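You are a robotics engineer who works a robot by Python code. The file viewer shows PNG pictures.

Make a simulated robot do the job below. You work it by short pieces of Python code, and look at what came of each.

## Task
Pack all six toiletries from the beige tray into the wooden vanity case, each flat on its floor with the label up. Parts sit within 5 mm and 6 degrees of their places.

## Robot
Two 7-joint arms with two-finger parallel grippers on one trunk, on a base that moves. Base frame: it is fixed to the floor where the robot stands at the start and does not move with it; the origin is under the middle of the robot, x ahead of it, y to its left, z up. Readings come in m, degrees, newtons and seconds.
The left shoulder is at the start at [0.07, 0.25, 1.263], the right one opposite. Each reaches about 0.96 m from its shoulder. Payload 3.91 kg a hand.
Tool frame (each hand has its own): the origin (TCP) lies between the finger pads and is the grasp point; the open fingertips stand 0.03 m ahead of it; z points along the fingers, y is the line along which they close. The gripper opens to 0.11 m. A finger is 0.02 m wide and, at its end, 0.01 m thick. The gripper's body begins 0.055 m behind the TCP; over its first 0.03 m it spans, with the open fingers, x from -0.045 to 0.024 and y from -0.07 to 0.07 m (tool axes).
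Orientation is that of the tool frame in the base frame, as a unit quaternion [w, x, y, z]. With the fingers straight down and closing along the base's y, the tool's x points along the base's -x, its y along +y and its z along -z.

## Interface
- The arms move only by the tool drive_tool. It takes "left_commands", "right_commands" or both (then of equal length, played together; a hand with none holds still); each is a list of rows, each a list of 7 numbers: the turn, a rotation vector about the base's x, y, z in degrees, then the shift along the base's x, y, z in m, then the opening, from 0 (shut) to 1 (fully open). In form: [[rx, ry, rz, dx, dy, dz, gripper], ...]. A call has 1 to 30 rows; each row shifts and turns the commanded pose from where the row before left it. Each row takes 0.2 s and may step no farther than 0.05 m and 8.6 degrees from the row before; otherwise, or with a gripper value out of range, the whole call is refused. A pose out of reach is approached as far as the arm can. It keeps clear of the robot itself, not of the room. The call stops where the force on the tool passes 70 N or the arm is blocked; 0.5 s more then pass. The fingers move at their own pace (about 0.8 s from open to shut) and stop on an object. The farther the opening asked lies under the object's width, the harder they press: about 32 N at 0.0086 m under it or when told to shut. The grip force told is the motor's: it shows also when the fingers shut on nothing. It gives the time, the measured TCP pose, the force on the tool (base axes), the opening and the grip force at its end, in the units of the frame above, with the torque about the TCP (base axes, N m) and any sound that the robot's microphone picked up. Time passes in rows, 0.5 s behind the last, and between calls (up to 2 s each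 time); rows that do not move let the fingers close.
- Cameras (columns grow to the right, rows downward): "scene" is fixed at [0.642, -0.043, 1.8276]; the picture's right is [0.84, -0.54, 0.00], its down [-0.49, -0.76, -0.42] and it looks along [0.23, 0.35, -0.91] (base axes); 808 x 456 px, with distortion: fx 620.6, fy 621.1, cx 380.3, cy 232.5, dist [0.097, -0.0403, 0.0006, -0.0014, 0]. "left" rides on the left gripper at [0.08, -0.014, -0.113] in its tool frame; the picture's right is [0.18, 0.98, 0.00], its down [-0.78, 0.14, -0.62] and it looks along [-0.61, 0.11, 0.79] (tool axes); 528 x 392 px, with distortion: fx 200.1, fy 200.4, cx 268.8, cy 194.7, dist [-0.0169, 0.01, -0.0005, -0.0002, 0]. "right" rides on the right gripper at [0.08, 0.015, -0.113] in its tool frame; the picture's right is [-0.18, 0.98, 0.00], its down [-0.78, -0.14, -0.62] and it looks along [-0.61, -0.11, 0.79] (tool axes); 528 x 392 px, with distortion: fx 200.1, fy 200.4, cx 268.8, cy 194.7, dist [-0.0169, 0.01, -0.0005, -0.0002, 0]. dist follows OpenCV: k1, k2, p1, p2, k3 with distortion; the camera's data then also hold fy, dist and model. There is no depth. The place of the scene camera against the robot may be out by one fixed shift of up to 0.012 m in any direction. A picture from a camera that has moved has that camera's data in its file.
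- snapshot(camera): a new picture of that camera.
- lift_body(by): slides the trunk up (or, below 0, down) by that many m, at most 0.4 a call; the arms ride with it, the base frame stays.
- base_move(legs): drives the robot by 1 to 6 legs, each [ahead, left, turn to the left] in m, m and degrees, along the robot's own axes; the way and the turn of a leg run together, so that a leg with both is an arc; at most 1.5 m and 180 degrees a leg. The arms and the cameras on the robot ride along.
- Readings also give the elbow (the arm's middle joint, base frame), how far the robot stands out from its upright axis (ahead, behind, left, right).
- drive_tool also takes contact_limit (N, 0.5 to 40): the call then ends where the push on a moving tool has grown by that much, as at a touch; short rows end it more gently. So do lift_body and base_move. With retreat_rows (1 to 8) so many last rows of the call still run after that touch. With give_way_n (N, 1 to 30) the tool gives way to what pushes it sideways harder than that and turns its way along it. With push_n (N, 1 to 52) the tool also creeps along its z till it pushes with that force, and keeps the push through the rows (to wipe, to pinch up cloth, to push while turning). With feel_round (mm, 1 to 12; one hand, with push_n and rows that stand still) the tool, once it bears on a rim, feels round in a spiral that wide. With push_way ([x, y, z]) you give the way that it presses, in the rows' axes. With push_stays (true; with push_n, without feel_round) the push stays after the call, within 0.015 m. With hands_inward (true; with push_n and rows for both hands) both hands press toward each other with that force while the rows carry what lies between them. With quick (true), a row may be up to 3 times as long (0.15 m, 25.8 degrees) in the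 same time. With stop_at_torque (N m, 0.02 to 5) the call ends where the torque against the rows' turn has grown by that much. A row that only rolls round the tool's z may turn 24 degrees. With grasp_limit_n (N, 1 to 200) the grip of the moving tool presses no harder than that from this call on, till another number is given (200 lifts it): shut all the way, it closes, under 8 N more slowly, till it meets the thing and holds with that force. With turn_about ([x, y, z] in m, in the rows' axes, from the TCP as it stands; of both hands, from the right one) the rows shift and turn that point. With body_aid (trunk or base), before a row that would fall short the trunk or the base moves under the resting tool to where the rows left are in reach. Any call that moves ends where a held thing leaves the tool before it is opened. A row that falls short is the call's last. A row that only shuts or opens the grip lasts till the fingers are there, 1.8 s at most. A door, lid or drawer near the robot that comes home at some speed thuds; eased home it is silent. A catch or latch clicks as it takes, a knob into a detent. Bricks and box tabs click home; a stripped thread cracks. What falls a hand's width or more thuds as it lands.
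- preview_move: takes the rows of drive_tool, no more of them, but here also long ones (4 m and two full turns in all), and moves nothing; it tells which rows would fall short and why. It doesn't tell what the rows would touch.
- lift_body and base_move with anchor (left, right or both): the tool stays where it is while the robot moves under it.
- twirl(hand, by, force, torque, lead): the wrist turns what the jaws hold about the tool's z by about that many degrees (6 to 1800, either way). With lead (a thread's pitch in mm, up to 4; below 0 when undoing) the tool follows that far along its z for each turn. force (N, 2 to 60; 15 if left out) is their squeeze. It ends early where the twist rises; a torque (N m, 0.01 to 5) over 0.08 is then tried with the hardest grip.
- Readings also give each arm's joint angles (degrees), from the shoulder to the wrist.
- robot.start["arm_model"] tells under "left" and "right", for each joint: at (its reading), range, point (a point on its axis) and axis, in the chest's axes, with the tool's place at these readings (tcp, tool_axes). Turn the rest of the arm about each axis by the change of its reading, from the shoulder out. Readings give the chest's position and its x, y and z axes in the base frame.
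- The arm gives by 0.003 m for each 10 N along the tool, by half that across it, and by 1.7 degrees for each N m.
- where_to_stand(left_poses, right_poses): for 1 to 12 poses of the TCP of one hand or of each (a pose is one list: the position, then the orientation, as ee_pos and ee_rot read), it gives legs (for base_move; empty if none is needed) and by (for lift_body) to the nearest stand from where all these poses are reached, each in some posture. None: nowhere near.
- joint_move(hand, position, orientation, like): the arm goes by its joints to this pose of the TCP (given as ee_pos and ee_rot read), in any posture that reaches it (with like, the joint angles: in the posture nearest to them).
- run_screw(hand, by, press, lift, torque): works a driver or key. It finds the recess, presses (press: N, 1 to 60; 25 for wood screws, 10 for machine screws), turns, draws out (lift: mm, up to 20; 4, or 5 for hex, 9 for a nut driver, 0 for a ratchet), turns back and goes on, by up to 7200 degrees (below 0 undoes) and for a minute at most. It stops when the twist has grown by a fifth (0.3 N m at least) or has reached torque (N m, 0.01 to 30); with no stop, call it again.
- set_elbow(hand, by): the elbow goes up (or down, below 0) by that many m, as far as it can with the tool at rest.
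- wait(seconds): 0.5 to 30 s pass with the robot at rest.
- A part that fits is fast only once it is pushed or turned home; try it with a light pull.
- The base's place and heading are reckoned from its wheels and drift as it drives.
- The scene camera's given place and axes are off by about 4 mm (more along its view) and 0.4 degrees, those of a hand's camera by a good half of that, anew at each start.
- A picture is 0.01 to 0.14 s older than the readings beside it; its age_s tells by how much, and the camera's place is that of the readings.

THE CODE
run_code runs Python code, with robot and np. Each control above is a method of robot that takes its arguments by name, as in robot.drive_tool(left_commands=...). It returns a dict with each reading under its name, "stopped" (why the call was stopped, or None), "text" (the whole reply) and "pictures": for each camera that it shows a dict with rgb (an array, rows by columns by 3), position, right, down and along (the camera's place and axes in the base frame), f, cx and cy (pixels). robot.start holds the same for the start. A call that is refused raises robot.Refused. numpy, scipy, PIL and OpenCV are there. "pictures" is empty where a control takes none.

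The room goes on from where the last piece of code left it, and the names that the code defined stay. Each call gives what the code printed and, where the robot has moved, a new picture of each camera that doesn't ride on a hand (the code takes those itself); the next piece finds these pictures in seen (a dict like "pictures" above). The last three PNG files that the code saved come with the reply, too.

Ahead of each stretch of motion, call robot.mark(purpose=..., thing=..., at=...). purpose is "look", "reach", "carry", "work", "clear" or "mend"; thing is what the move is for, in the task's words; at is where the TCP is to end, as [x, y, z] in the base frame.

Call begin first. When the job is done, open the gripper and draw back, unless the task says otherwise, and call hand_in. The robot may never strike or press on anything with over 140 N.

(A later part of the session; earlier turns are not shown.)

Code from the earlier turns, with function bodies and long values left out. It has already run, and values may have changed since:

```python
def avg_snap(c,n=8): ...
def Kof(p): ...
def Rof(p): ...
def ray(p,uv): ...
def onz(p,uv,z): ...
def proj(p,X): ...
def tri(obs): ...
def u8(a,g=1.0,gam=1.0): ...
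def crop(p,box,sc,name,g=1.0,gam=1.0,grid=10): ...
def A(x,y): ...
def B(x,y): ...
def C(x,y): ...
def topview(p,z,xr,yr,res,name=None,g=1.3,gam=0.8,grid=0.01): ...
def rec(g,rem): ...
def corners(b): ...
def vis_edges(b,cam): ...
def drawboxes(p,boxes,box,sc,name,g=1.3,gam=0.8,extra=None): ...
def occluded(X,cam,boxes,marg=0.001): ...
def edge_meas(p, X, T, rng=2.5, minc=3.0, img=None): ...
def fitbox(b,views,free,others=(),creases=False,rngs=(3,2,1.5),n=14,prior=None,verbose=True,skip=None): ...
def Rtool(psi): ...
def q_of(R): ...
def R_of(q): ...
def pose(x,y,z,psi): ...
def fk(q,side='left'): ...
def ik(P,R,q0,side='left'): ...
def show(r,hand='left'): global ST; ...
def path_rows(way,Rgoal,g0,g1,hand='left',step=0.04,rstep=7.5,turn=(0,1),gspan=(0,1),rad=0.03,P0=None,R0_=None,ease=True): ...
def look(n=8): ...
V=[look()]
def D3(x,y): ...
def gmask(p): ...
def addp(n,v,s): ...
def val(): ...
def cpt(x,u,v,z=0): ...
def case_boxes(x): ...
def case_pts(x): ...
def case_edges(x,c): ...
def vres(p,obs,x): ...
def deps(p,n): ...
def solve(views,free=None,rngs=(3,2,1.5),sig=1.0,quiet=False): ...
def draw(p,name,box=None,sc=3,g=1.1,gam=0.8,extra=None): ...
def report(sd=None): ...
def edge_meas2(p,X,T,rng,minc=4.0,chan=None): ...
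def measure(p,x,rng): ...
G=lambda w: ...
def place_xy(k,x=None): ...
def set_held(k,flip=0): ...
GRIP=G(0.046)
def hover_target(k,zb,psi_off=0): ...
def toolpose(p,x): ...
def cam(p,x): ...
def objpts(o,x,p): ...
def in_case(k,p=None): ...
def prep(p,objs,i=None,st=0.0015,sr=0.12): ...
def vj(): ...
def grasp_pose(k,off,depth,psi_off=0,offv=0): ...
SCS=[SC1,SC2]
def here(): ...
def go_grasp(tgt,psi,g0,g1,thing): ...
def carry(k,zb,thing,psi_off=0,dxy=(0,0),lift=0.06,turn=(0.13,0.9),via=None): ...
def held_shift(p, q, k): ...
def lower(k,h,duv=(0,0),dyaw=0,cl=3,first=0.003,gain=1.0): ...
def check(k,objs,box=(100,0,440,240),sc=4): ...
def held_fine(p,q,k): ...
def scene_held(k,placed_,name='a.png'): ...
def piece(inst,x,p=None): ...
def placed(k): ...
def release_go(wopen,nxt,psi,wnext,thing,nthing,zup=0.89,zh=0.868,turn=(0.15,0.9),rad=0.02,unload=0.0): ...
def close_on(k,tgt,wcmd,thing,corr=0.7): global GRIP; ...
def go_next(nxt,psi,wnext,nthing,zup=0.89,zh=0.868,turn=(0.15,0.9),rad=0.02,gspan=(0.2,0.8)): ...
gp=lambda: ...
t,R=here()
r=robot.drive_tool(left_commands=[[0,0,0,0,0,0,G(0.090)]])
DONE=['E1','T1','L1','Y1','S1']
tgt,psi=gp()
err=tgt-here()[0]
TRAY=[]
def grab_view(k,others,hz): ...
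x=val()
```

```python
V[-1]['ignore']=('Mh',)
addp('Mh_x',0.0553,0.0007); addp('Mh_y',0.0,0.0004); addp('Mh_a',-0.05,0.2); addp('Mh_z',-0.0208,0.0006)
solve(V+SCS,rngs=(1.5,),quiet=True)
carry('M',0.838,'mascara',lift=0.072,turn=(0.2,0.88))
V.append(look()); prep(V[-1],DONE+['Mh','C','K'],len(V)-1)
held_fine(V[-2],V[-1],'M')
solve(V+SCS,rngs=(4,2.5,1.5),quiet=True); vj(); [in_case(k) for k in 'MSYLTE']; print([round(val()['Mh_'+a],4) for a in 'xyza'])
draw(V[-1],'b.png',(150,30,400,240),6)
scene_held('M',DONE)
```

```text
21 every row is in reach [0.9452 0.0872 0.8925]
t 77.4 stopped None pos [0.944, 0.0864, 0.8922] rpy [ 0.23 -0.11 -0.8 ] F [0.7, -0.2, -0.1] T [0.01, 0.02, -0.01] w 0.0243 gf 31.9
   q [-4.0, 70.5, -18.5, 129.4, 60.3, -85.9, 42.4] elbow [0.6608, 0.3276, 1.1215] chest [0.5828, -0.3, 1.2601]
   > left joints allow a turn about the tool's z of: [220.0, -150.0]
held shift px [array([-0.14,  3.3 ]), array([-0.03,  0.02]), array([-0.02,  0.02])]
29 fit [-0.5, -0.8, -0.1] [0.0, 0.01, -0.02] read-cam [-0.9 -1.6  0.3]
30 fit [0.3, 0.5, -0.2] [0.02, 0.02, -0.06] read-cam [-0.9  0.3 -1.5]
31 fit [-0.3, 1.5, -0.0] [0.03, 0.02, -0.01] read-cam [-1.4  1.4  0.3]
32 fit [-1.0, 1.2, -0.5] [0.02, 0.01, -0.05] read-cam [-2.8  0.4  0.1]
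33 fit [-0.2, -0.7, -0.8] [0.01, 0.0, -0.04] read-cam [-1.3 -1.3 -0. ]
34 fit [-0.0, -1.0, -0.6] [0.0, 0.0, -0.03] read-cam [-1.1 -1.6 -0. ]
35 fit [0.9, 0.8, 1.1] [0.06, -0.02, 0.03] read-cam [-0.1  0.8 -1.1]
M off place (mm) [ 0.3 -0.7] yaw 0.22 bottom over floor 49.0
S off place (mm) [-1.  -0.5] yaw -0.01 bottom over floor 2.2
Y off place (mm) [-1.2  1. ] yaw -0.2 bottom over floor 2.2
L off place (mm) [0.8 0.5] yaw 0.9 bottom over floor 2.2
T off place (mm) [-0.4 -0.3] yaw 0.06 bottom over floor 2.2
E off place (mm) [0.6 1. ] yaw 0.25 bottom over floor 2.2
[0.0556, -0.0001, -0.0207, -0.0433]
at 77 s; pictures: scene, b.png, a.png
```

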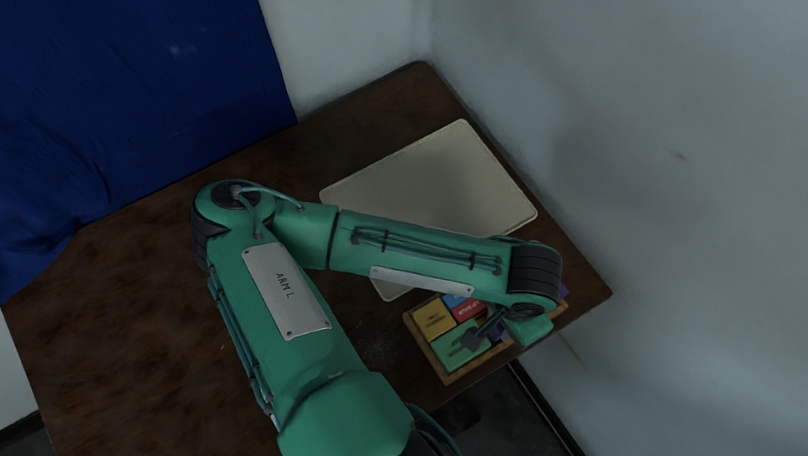

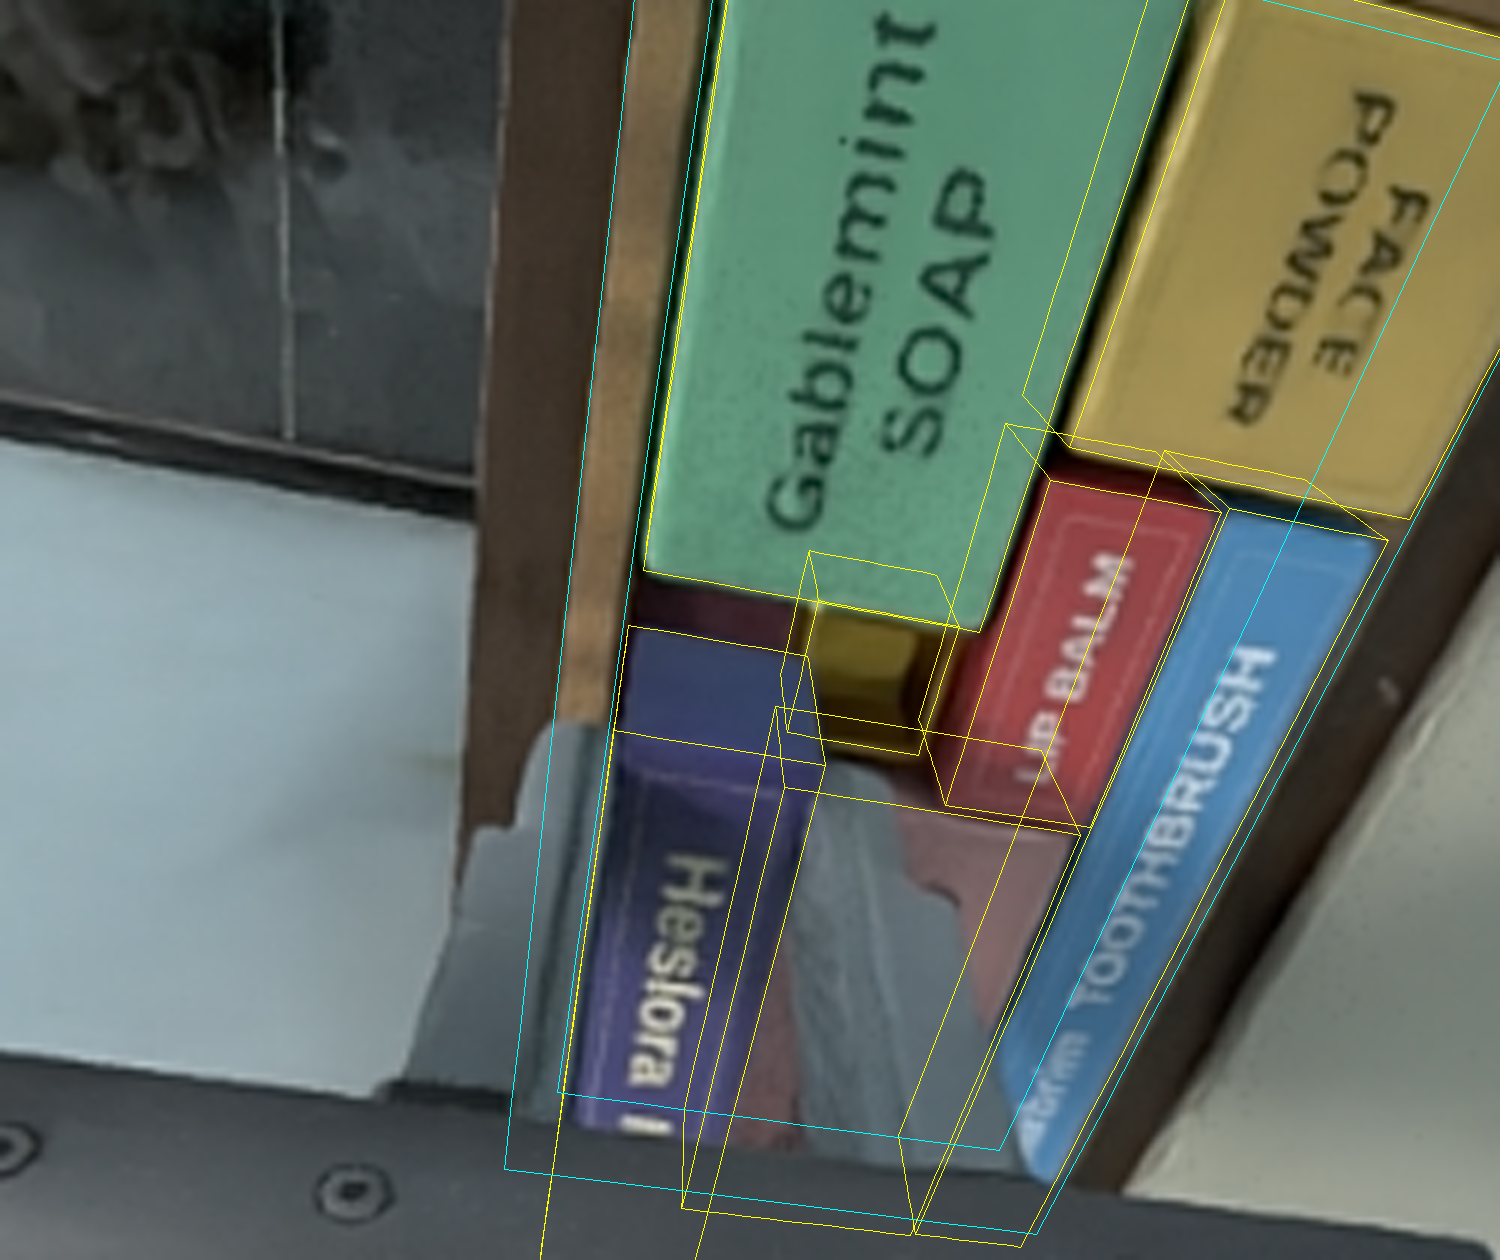

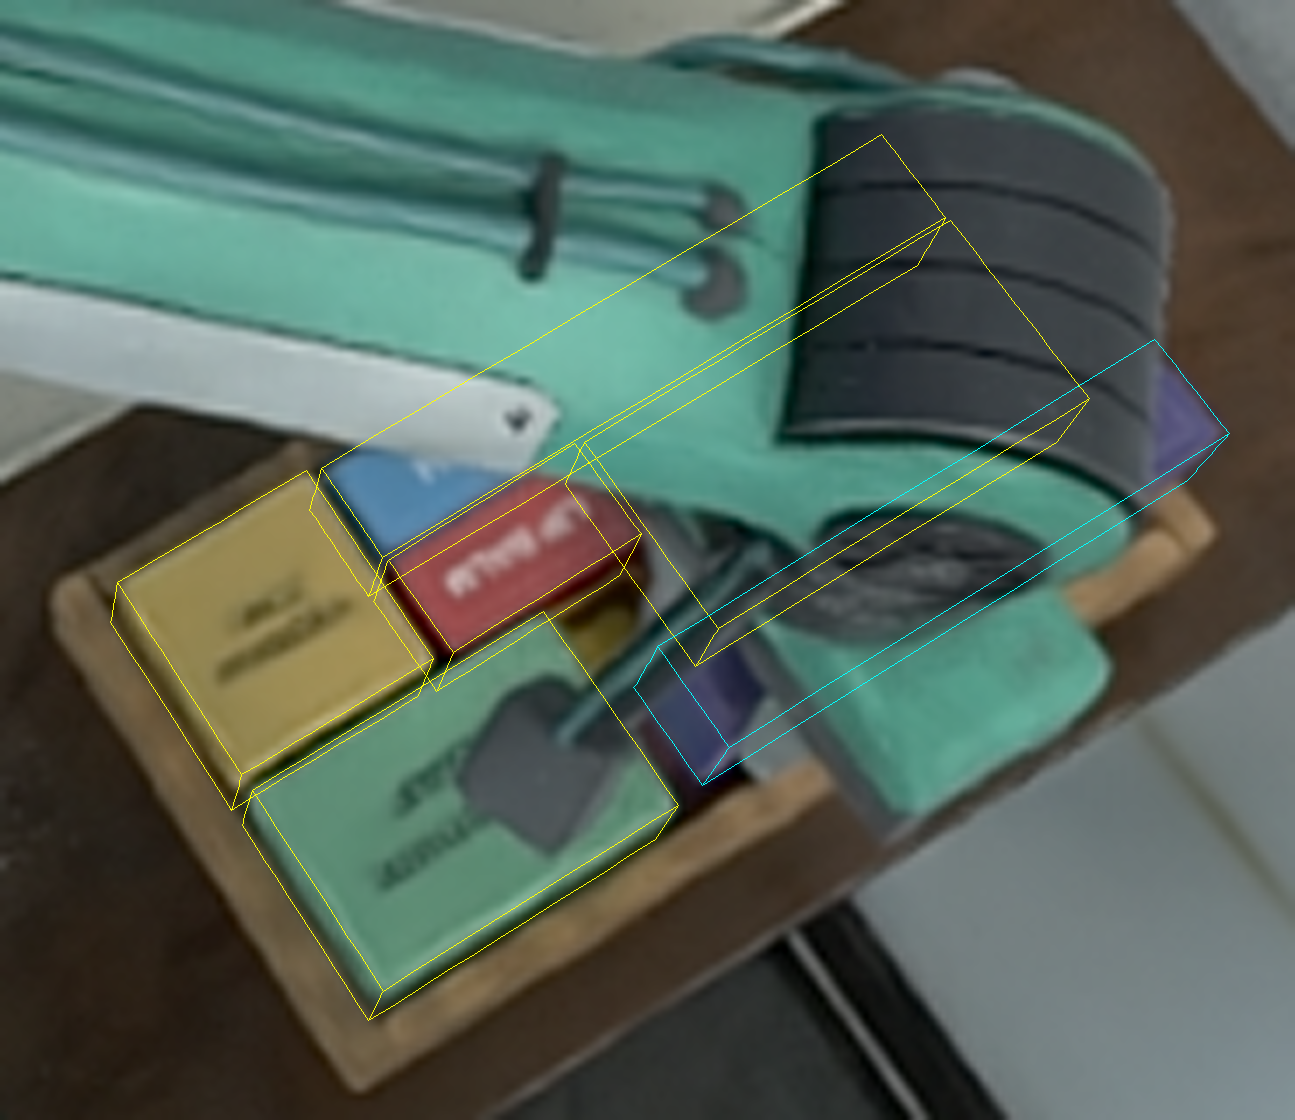

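```python
r=lower('M',0.028,duv=(-0.0005,0.0),dyaw=0,cl=3,first=0.003,gain=0.7)
check('M',DONE+['Mh','C','K'],(150,30,400,240),6); held_fine(V[-2],V[-1],'M')
```

```text
M off place (mm) [ 0.3 -0.7] yaw 0.22 bottom over floor 49.0
first row [-0.3206  0.0575 -0.2238 -0.0005  0.0009 -0.003   0.1091] dz -0.021
t 78.8 stopped None pos [0.9436, 0.0873, 0.8725] rpy [ 0.23 -0.11 -0.8 ] F [0.3, -0.5, 0.6] T [-0.03, 0.02, -0.02] w 0.0243 gf 32.0
   q [-5.0, 69.3, -20.0, 127.8, 57.8, -84.2, 41.6] elbow [0.6588, 0.3219, 1.1116] chest [0.5827, -0.3, 1.2601]
   > left joints allow a turn about the tool's z of: [220.0, -160.0]
held shift (corr,dx,dy px) [array([0.99, 0.  , 0.  ]), array([1., 0., 0.])]
views [(479, 0.23), (270, 0.19), (218, 0.18), (211, 0.19), (211, 0.17), (178, 0.17), (99, 0.17), (78, 0.28), (65, 0.21), (227, 0.15), (194, 0.14), (178, 0.14), (172, 0.15), (177, 0.16), (84, 0.18), (57, 0.13), (46, 0.2), (241, 0.17), (196, 0.18), (201, 0.21), (136, 0.16), (109, 0.17), (99, 0.16), (155, 0.15), (124, 0.14), (130, 0.12), (62, 0.3), (50, 0.21), (40, 0.19), (129, 0.11), (125, 0.1), (102, 0.11), (111, 0.1), (97, 0.1), (67, 0.08), (159, 0.25), (130, 0.23), (507, 0.21), (227, 0.14), (219, 0.13)]
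30 fit [0.3, 0.6, -0.3] [0.02, 0.02, -0.06] read-cam [-0.9  0.3 -1.5]
31 fit [-0.3, 1.6, -0.1] [0.03, 0.02, -0.01] read-cam [-1.4  1.4  0.3]
32 fit [-1.0, 1.2, -0.4] [0.03, 0.01, -0.05] read-cam [-2.8  0.4  0.1]
33 fit [-0.2, -0.7, -0.6] [0.01, 0.0, -0.04] read-cam [-1.3 -1.3 -0. ]
34 fit [0.0, -1.0, -0.4] [0.0, -0.0, -0.03] read-cam [-1.1 -1.6 -0. ]
35 fit [0.9, 0.7, 1.0] [0.05, -0.03, 0.02] read-cam [-0.1  0.8 -1.1]
36 fit [-0.9, 0.8, 1.6] [0.01, -0.0, 0.06] read-cam [-1.1  0.4  0.4]
E off place (mm) [0.6 1. ] yaw 0.25 bottom over floor 2.3
T off place (mm) [-0.4 -0.4] yaw 0.08 bottom over floor 2.3
L off place (mm) [0.9 0.4] yaw 0.78 bottom over floor 2.3
Y off place (mm) [-1.1  1. ] yaw -0.2 bottom over floor 2.3
S off place (mm) [-1.  -0.5] yaw -0.0 bottom over floor 2.3
M off place (mm) [-1.   0.6] yaw 0.2 bottom over floor 28.3
held shift px [array([-0.7 ,  2.77]), array([-0.02, -0.01]), array([0., 0.])]
at 79 s; pictures: scene, b.png
```

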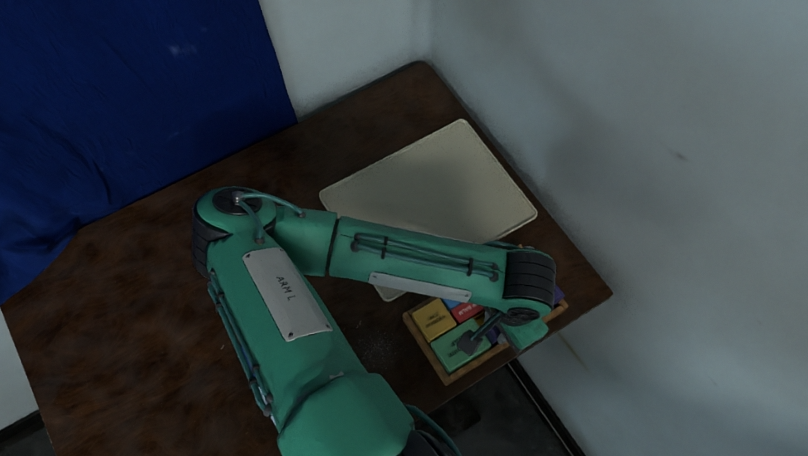

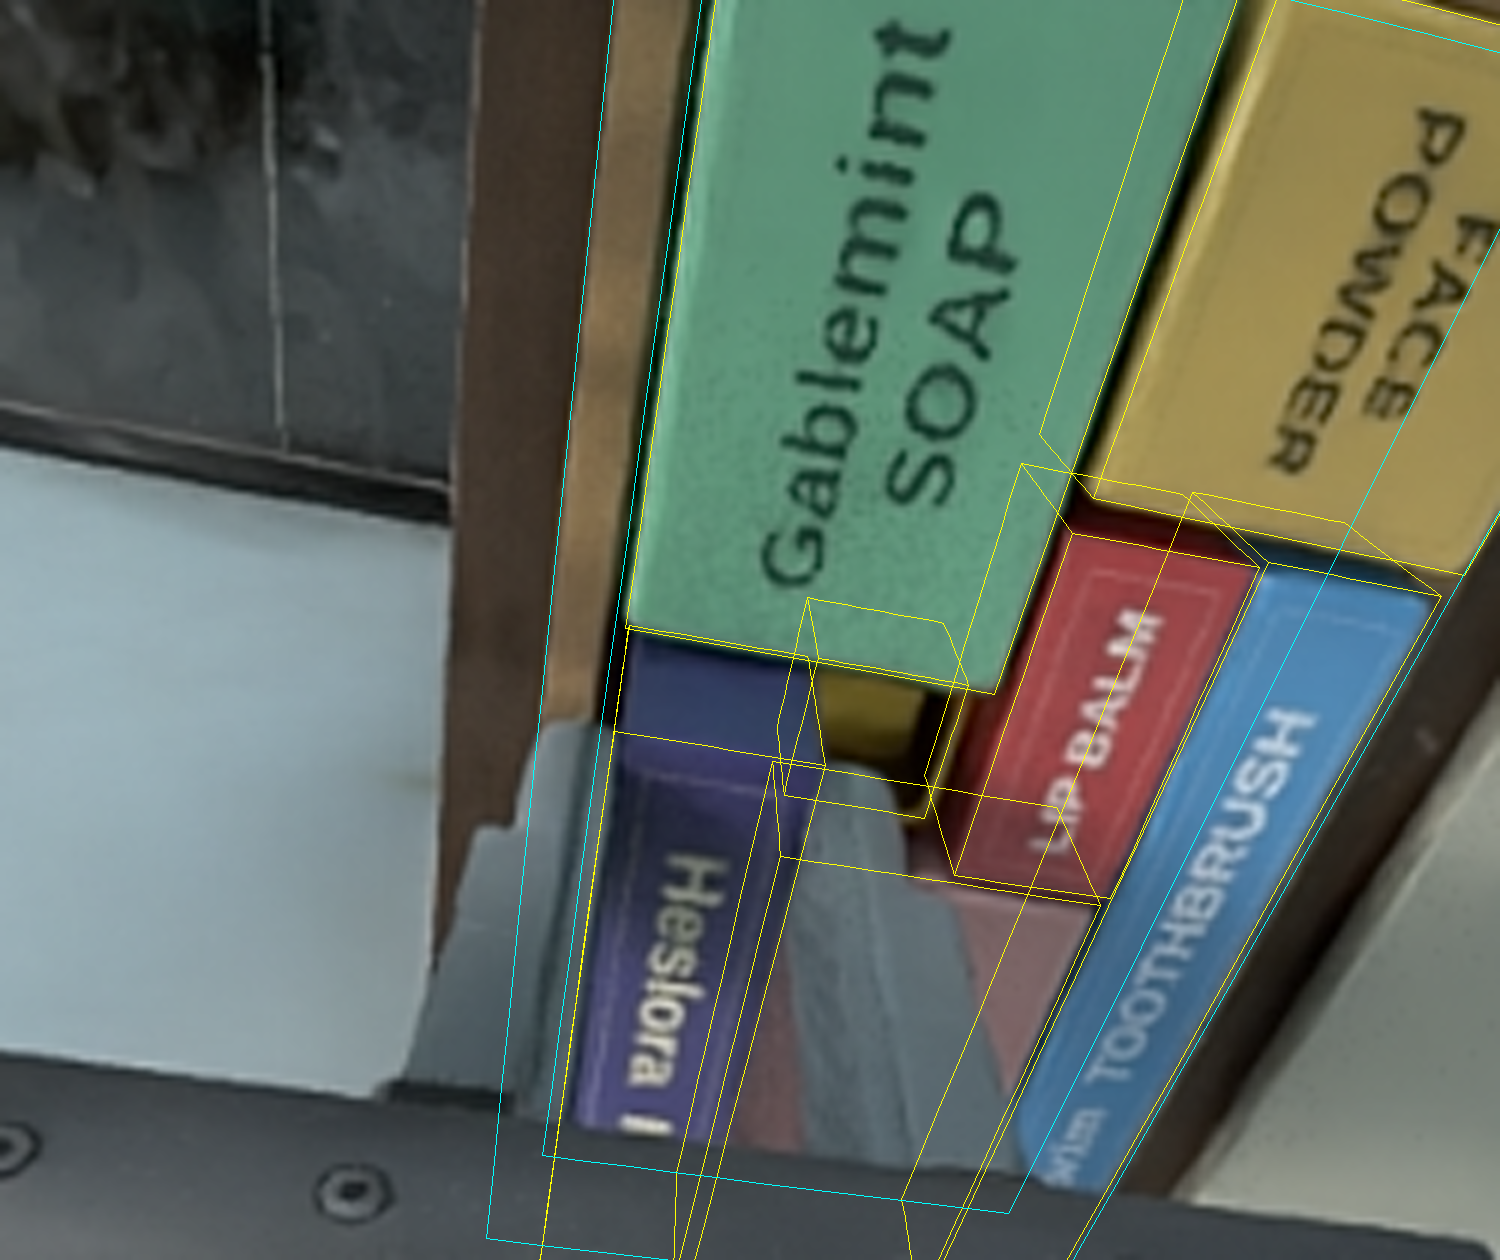

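```python
r=robot.drive_tool(left_commands=[[0,0,0,0.0002,-0.0004,-0.003,GRIP]]+[[0,0,0,0,0,-0.0044,GRIP]]*6,contact_limit=3.5); show(r)
check('M',DONE+['Mh','C','K'],(150,30,400,240),6); held_fine(V[-2],V[-1],'M')
scene_held('M',DONE)
```

```text
t 80.9 stopped stopped in row 7 (left hand): the force on the tool changed by as much as was asked; the commanded pose now lies on the row's line, as far along as the tool got pos [0.945, 0.0884, 0.8476] rpy [ 0.23 -0.11 -0.8 ] F [0.6, -0.4, -0.5] T [0.02, 0.01, -0.01] w 0.0243 gf 31.5
   q [-5.5, 67.1, -22.0, 125.4, 54.8, -82.6, 40.6] elbow [0.6566, 0.3149, 1.0986] chest [0.5827, -0.3001, 1.26]
   > left joints allow a turn about the tool's z of: [220.0, -170.0]
   > stopped in row 7 (left hand): the force on the tool changed by as much as was asked; the commanded pose now lies on the row's line, as far along as the tool got
held shift (corr,dx,dy px) [array([0.99, 0.  , 0.  ]), array([1., 0., 0.])]
views [(476, 0.22), (269, 0.2), (218, 0.18), (211, 0.19), (211, 0.17), (178, 0.17), (100, 0.17), (78, 0.26), (65, 0.21), (226, 0.16), (193, 0.14), (177, 0.14), (172, 0.15), (175, 0.17), (84, 0.19), (57, 0.12), (46, 0.19), (241, 0.17), (194, 0.18), (187, 0.18), (135, 0.16), (109, 0.18), (99, 0.16), (152, 0.15), (125, 0.14), (127, 0.11), (62, 0.34), (50, 0.24), (40, 0.21), (128, 0.11), (125, 0.1), (102, 0.11), (112, 0.1), (96, 0.1), (67, 0.09), (148, 0.2), (122, 0.18), (106, 0.17), (502, 0.21), (225, 0.14), (217, 0.14)]
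31 fit [-0.3, 1.6, -0.1] [0.03, 0.02, -0.01] read-cam [-1.4  1.4  0.3]
32 fit [-0.9, 1.2, -0.3] [0.03, 0.01, -0.04] read-cam [-2.8  0.4  0.1]
33 fit [-0.2, -0.7, -0.5] [0.01, 0.0, -0.04] read-cam [-1.3 -1.3 -0. ]
34 fit [0.0, -1.0, -0.3] [0.0, -0.0, -0.03] read-cam [-1.1 -1.6 -0. ]
35 fit [0.9, 0.8, 1.0] [0.04, -0.03, 0.01] read-cam [-0.1  0.8 -1.1]
36 fit [-0.9, 0.8, 1.5] [0.01, -0.0, 0.05] read-cam [-1.1  0.4  0.4]
37 fit [-0.6, -1.1, -0.4] [0.03, -0.01, 0.05] read-cam [ 0.8  0.1 -1. ]
E off place (mm) [0.5 1. ] yaw 0.25 bottom over floor 2.4
T off place (mm) [-0.5 -0.4] yaw 0.11 bottom over floor 2.4
L off place (mm) [0.8 0.1] yaw 1.06 bottom over floor 2.4
Y off place (mm) [-1.1  0.9] yaw -0.21 bottom over floor 2.4
S off place (mm) [-1.  -0.5] yaw -0.03 bottom over floor 2.4
M off place (mm) [-1.3  0.1] yaw 0.15 bottom over floor 2.7
held shift px [array([-2.22,  1.41]), array([0.02, 0.  ]), array([0., 0.])]
at 81 s; pictures: scene, b.png, a.png
```

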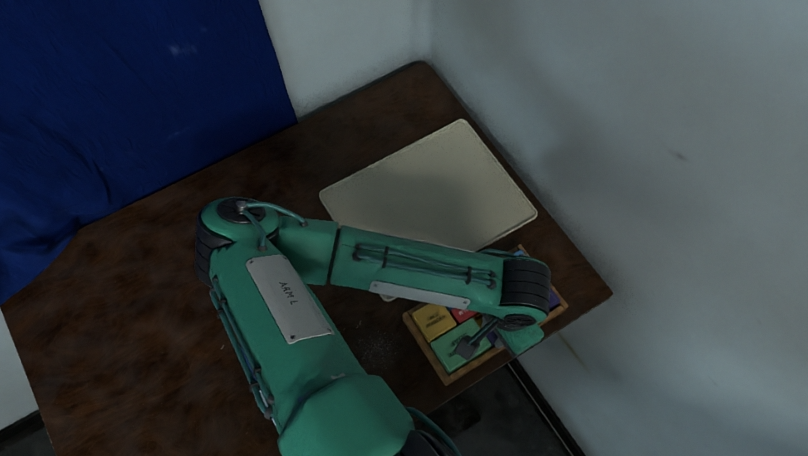

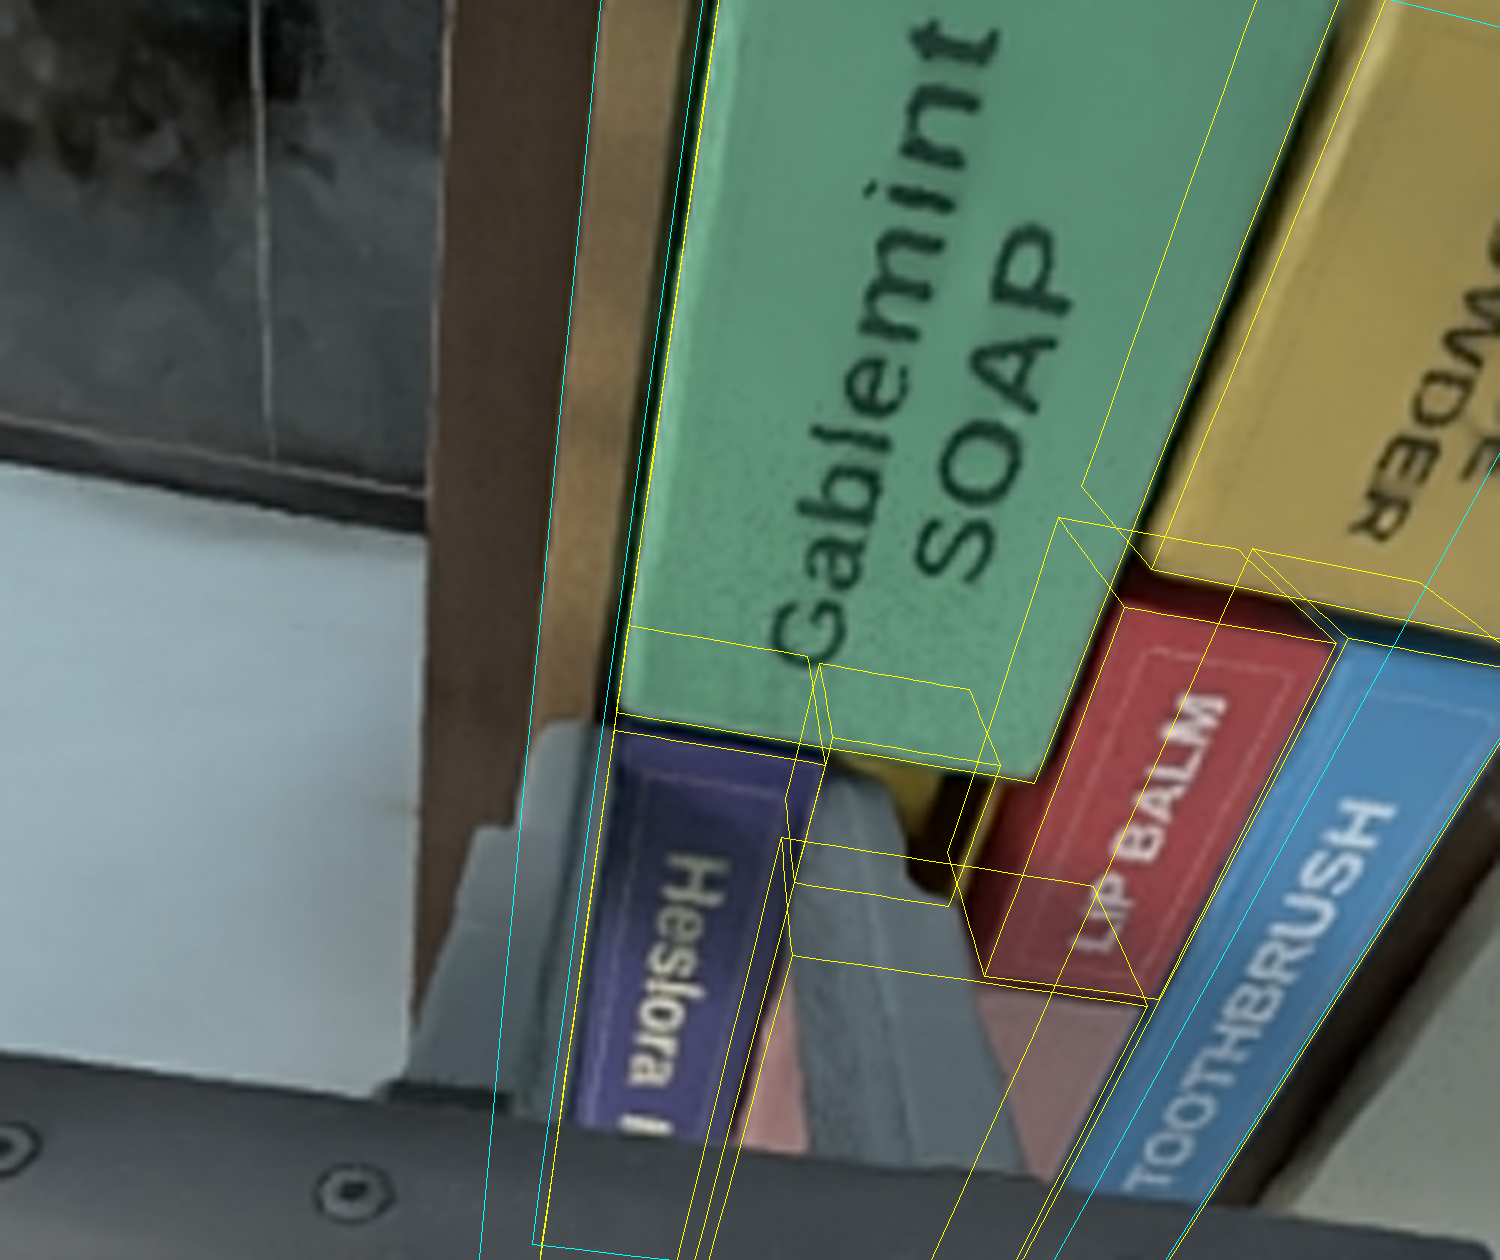

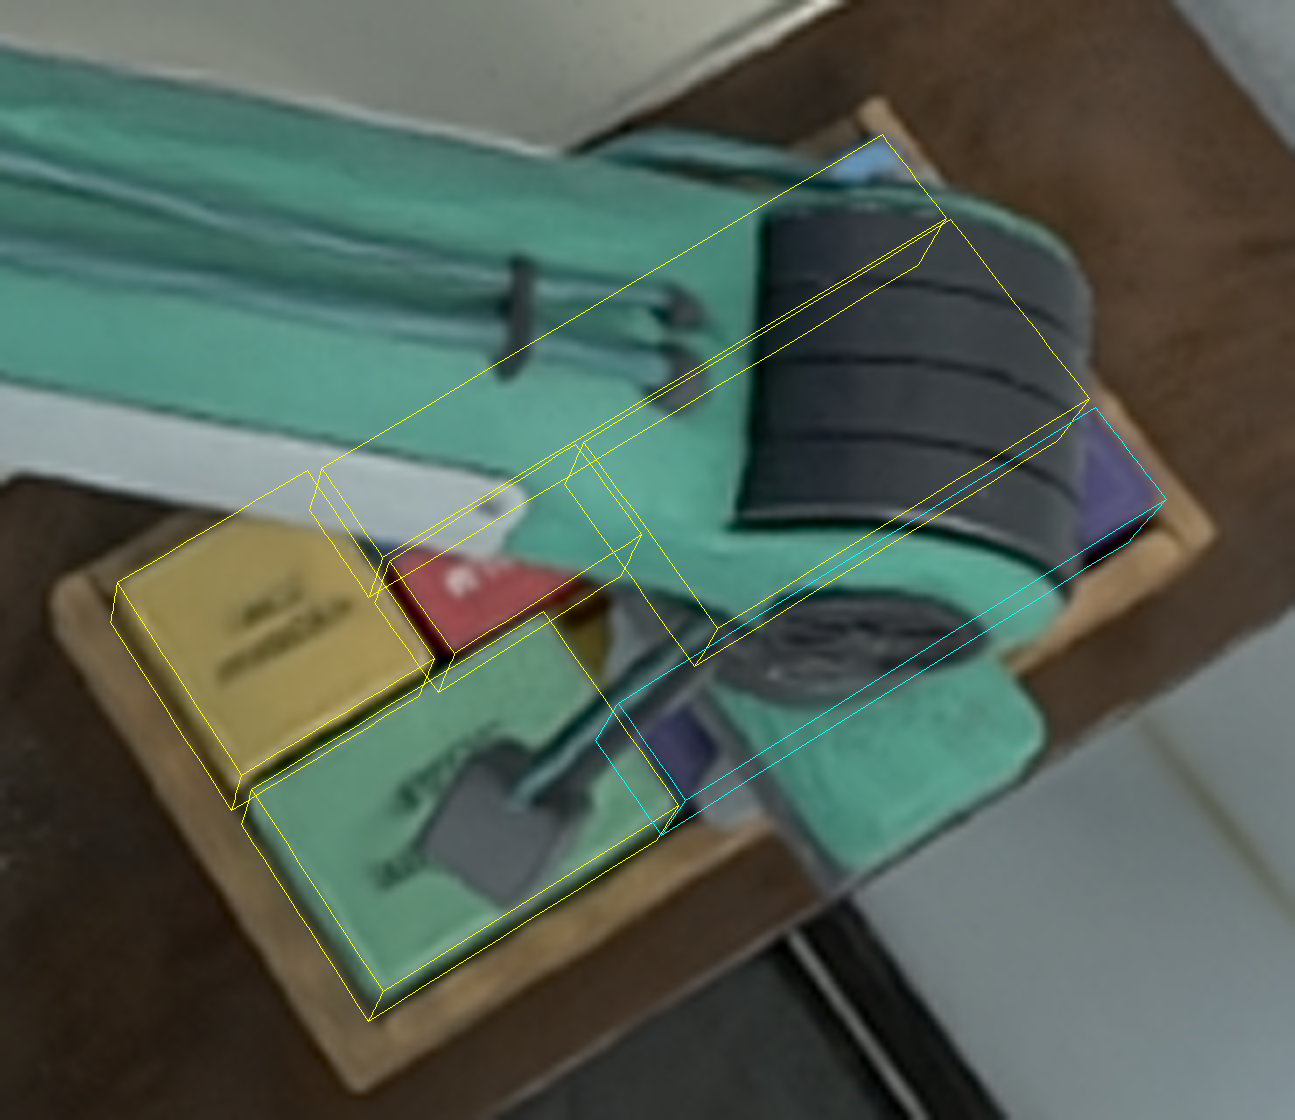

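```python
b=placed('M'); t,R=here(); end=[0.95,0.25,1.02]
robot.mark(purpose='clear',thing='mascara',at=end)
r=robot.drive_tool(left_commands=[[0,0,0,0,0,0,G(0.034)]]); show(r)
rows=path_rows([[t[0],t[1],0.93],end],Rtool(0),G(0.034),1,gspan=(0.25,0.9),turn=(0.3,1),rad=0.04,P0=t,R0_=R)
print(robot.preview_move(left_commands=rows)['text'])
r=robot.drive_tool(left_commands=rows); show(r)
DONE=['E1','T1','L1','Y1','S1','M1']
V.append(look()); prep(V[-1],DONE+['C','K'],len(V)-1)
SCF=avg_snap('scene',12); prep(SCF,DONE+['C','K'])
solve(V+SCS+[SCF],rngs=(3,2,1.5),quiet=True); [in_case(k) for k in 'ETLYSM']
draw(V[-1],'b.png',(80,0,300,220),6); draw(SCF,'c.png',(390,235,580,395),7); crop(SCF,(390,235,580,395),7,'a.png',1.4,0.75,grid=0)
```

```text
M off place (mm) [-1.3  0.1] yaw 0.15 bottom over floor 2.7
t 81.5 stopped None pos [0.9454, 0.0879, 0.8477] rpy [ 0.12 -0.11 -0.8 ] F [0.3, 0.9, 1.5] T [0.0, -0.04, -0.01] w 0.0337 gf 0.1
   q [-5.3, 67.0, -22.1, 125.4, 54.8, -82.8, 40.6] elbow [0.6538, 0.3142, 1.0951] chest [0.5827, -0.3001, 1.2601]
   > left joints allow a turn about the tool's z of: [220.0, -170.0]
every row is in reach
t 83.8 stopped None pos [0.9522, 0.2521, 1.0185] rpy [-0.46 -0.12 -0.11] F [1.1, -0.3, 0.0] T [0.0, 0.03, 0.0] w 0.11 gf 0.1
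   q [5.7, 115.0, -35.0, 118.5, 101.9, -53.9, 15.6] elbow [0.6513, 0.3171, 1.4224] chest [0.5824, -0.2984, 1.2622]
   > left joints allow a turn about the tool's z of: [190.0, -200.0]
E off place (mm) [0.6 1. ] yaw 0.28 bottom over floor 2.2
T off place (mm) [-0.3 -0.5] yaw 0.06 bottom over floor 2.2
L off place (mm) [1.  0.4] yaw 0.92 bottom over floor 2.2
Y off place (mm) [-1.2  0.9] yaw -0.21 bottom over floor 2.2
S off place (mm) [-1.  -0.5] yaw -0.01 bottom over floor 2.2
M off place (mm) [-1.4  1.3] yaw 0.27 bottom over floor 2.2
at 84 s; pictures: scene, b.png, c.png, a.png
```

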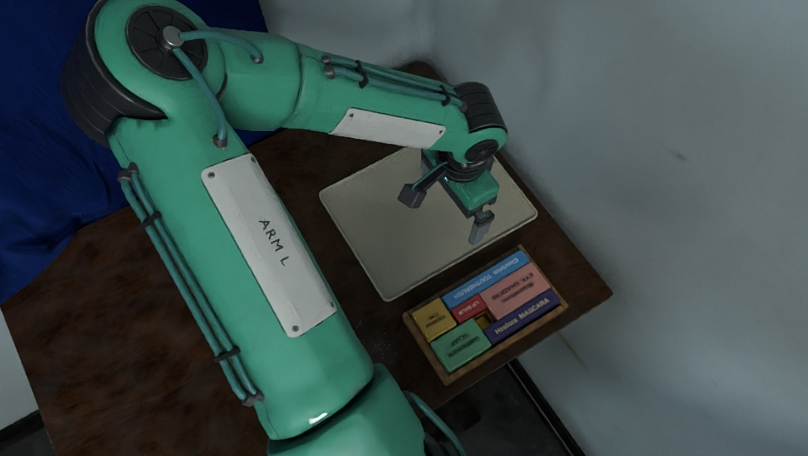

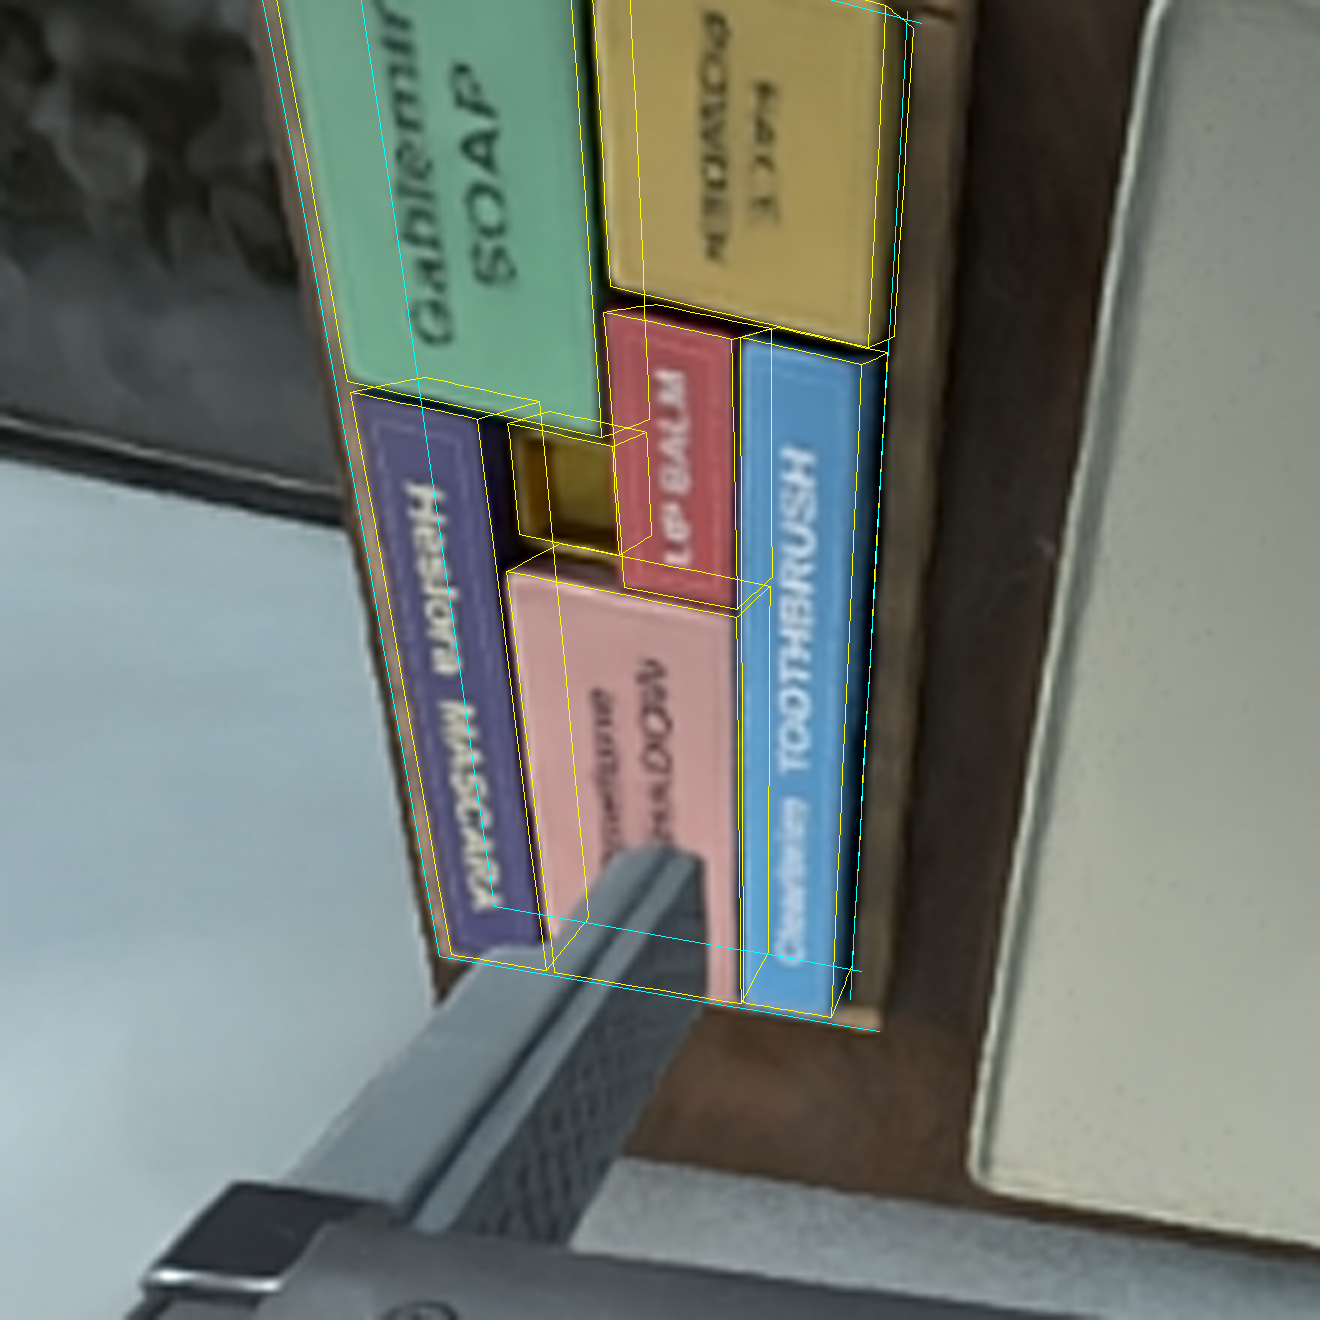

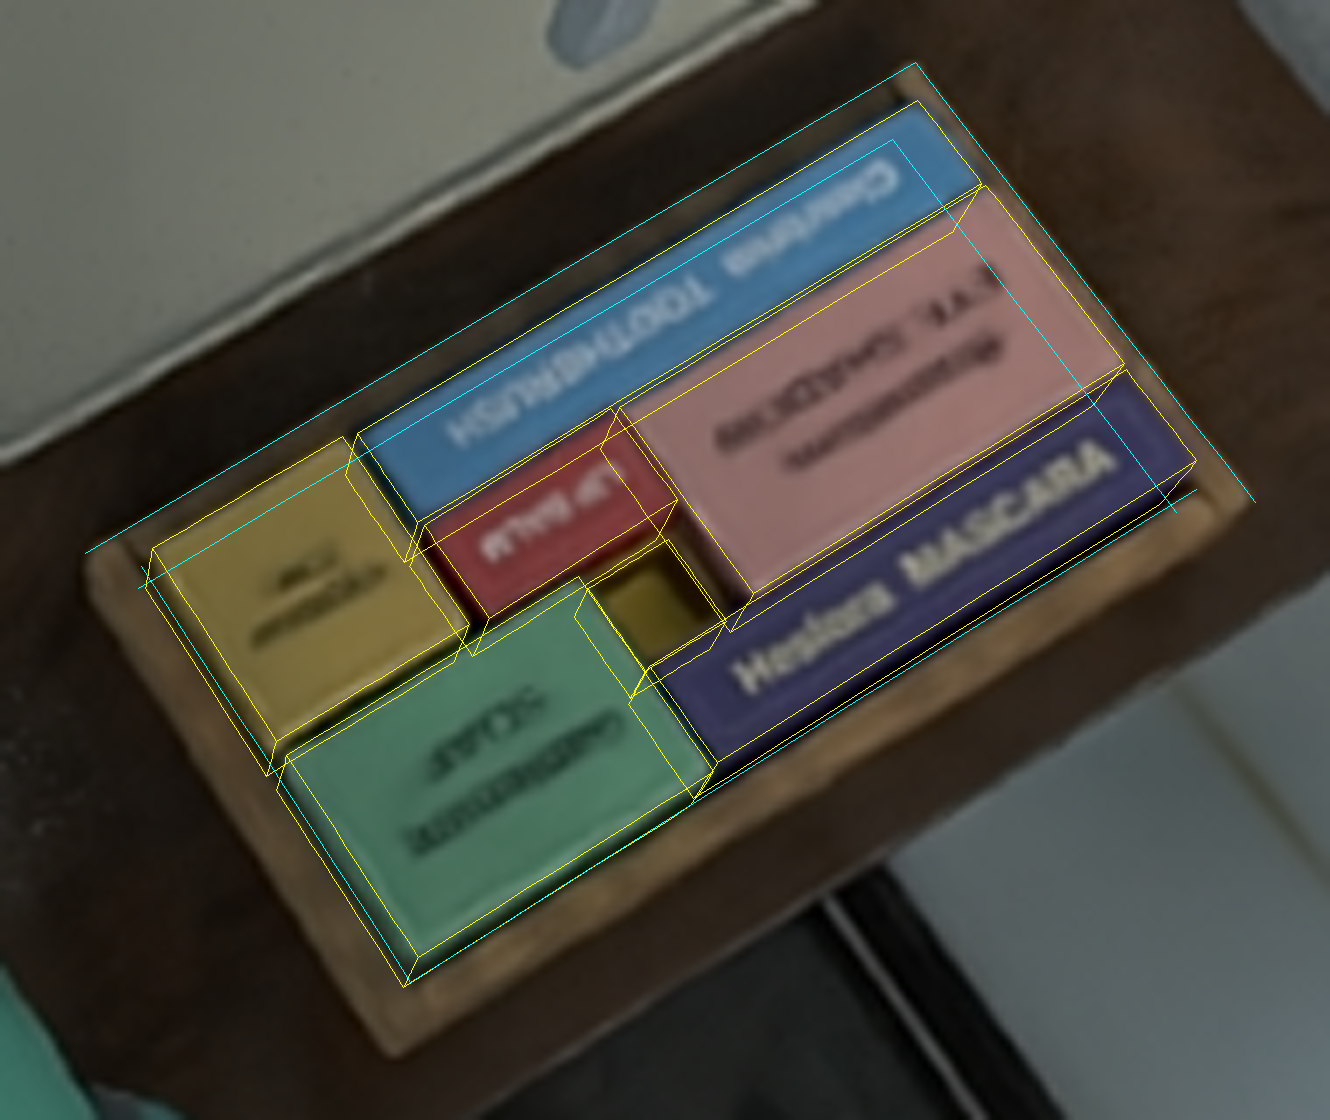

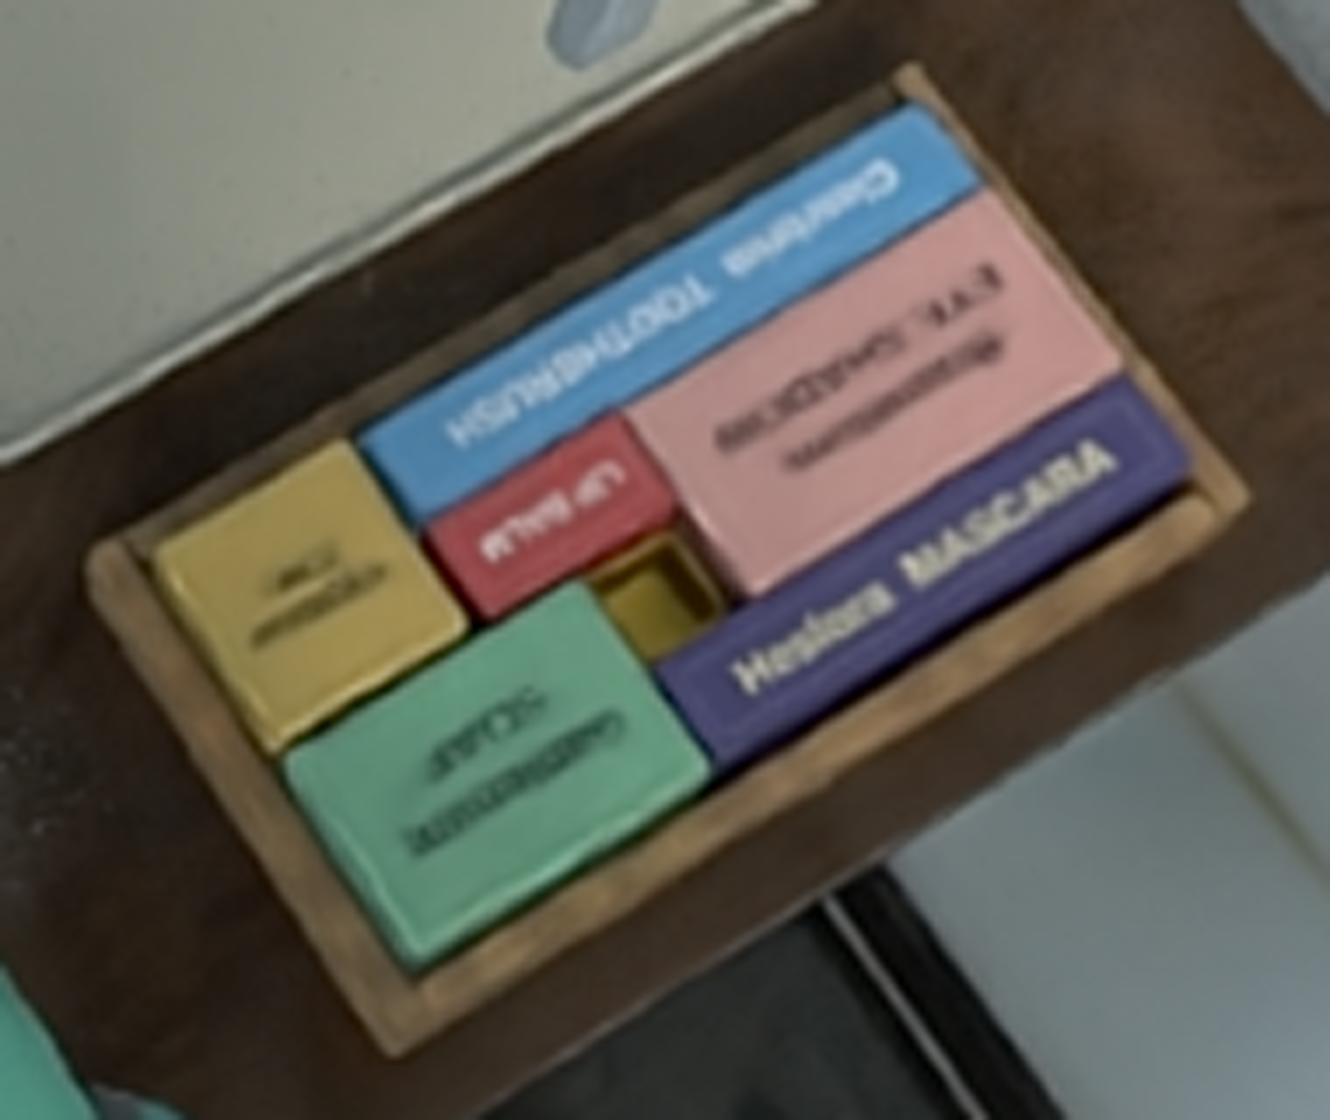

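Request:
hand_in()

```text
Handed in.
```

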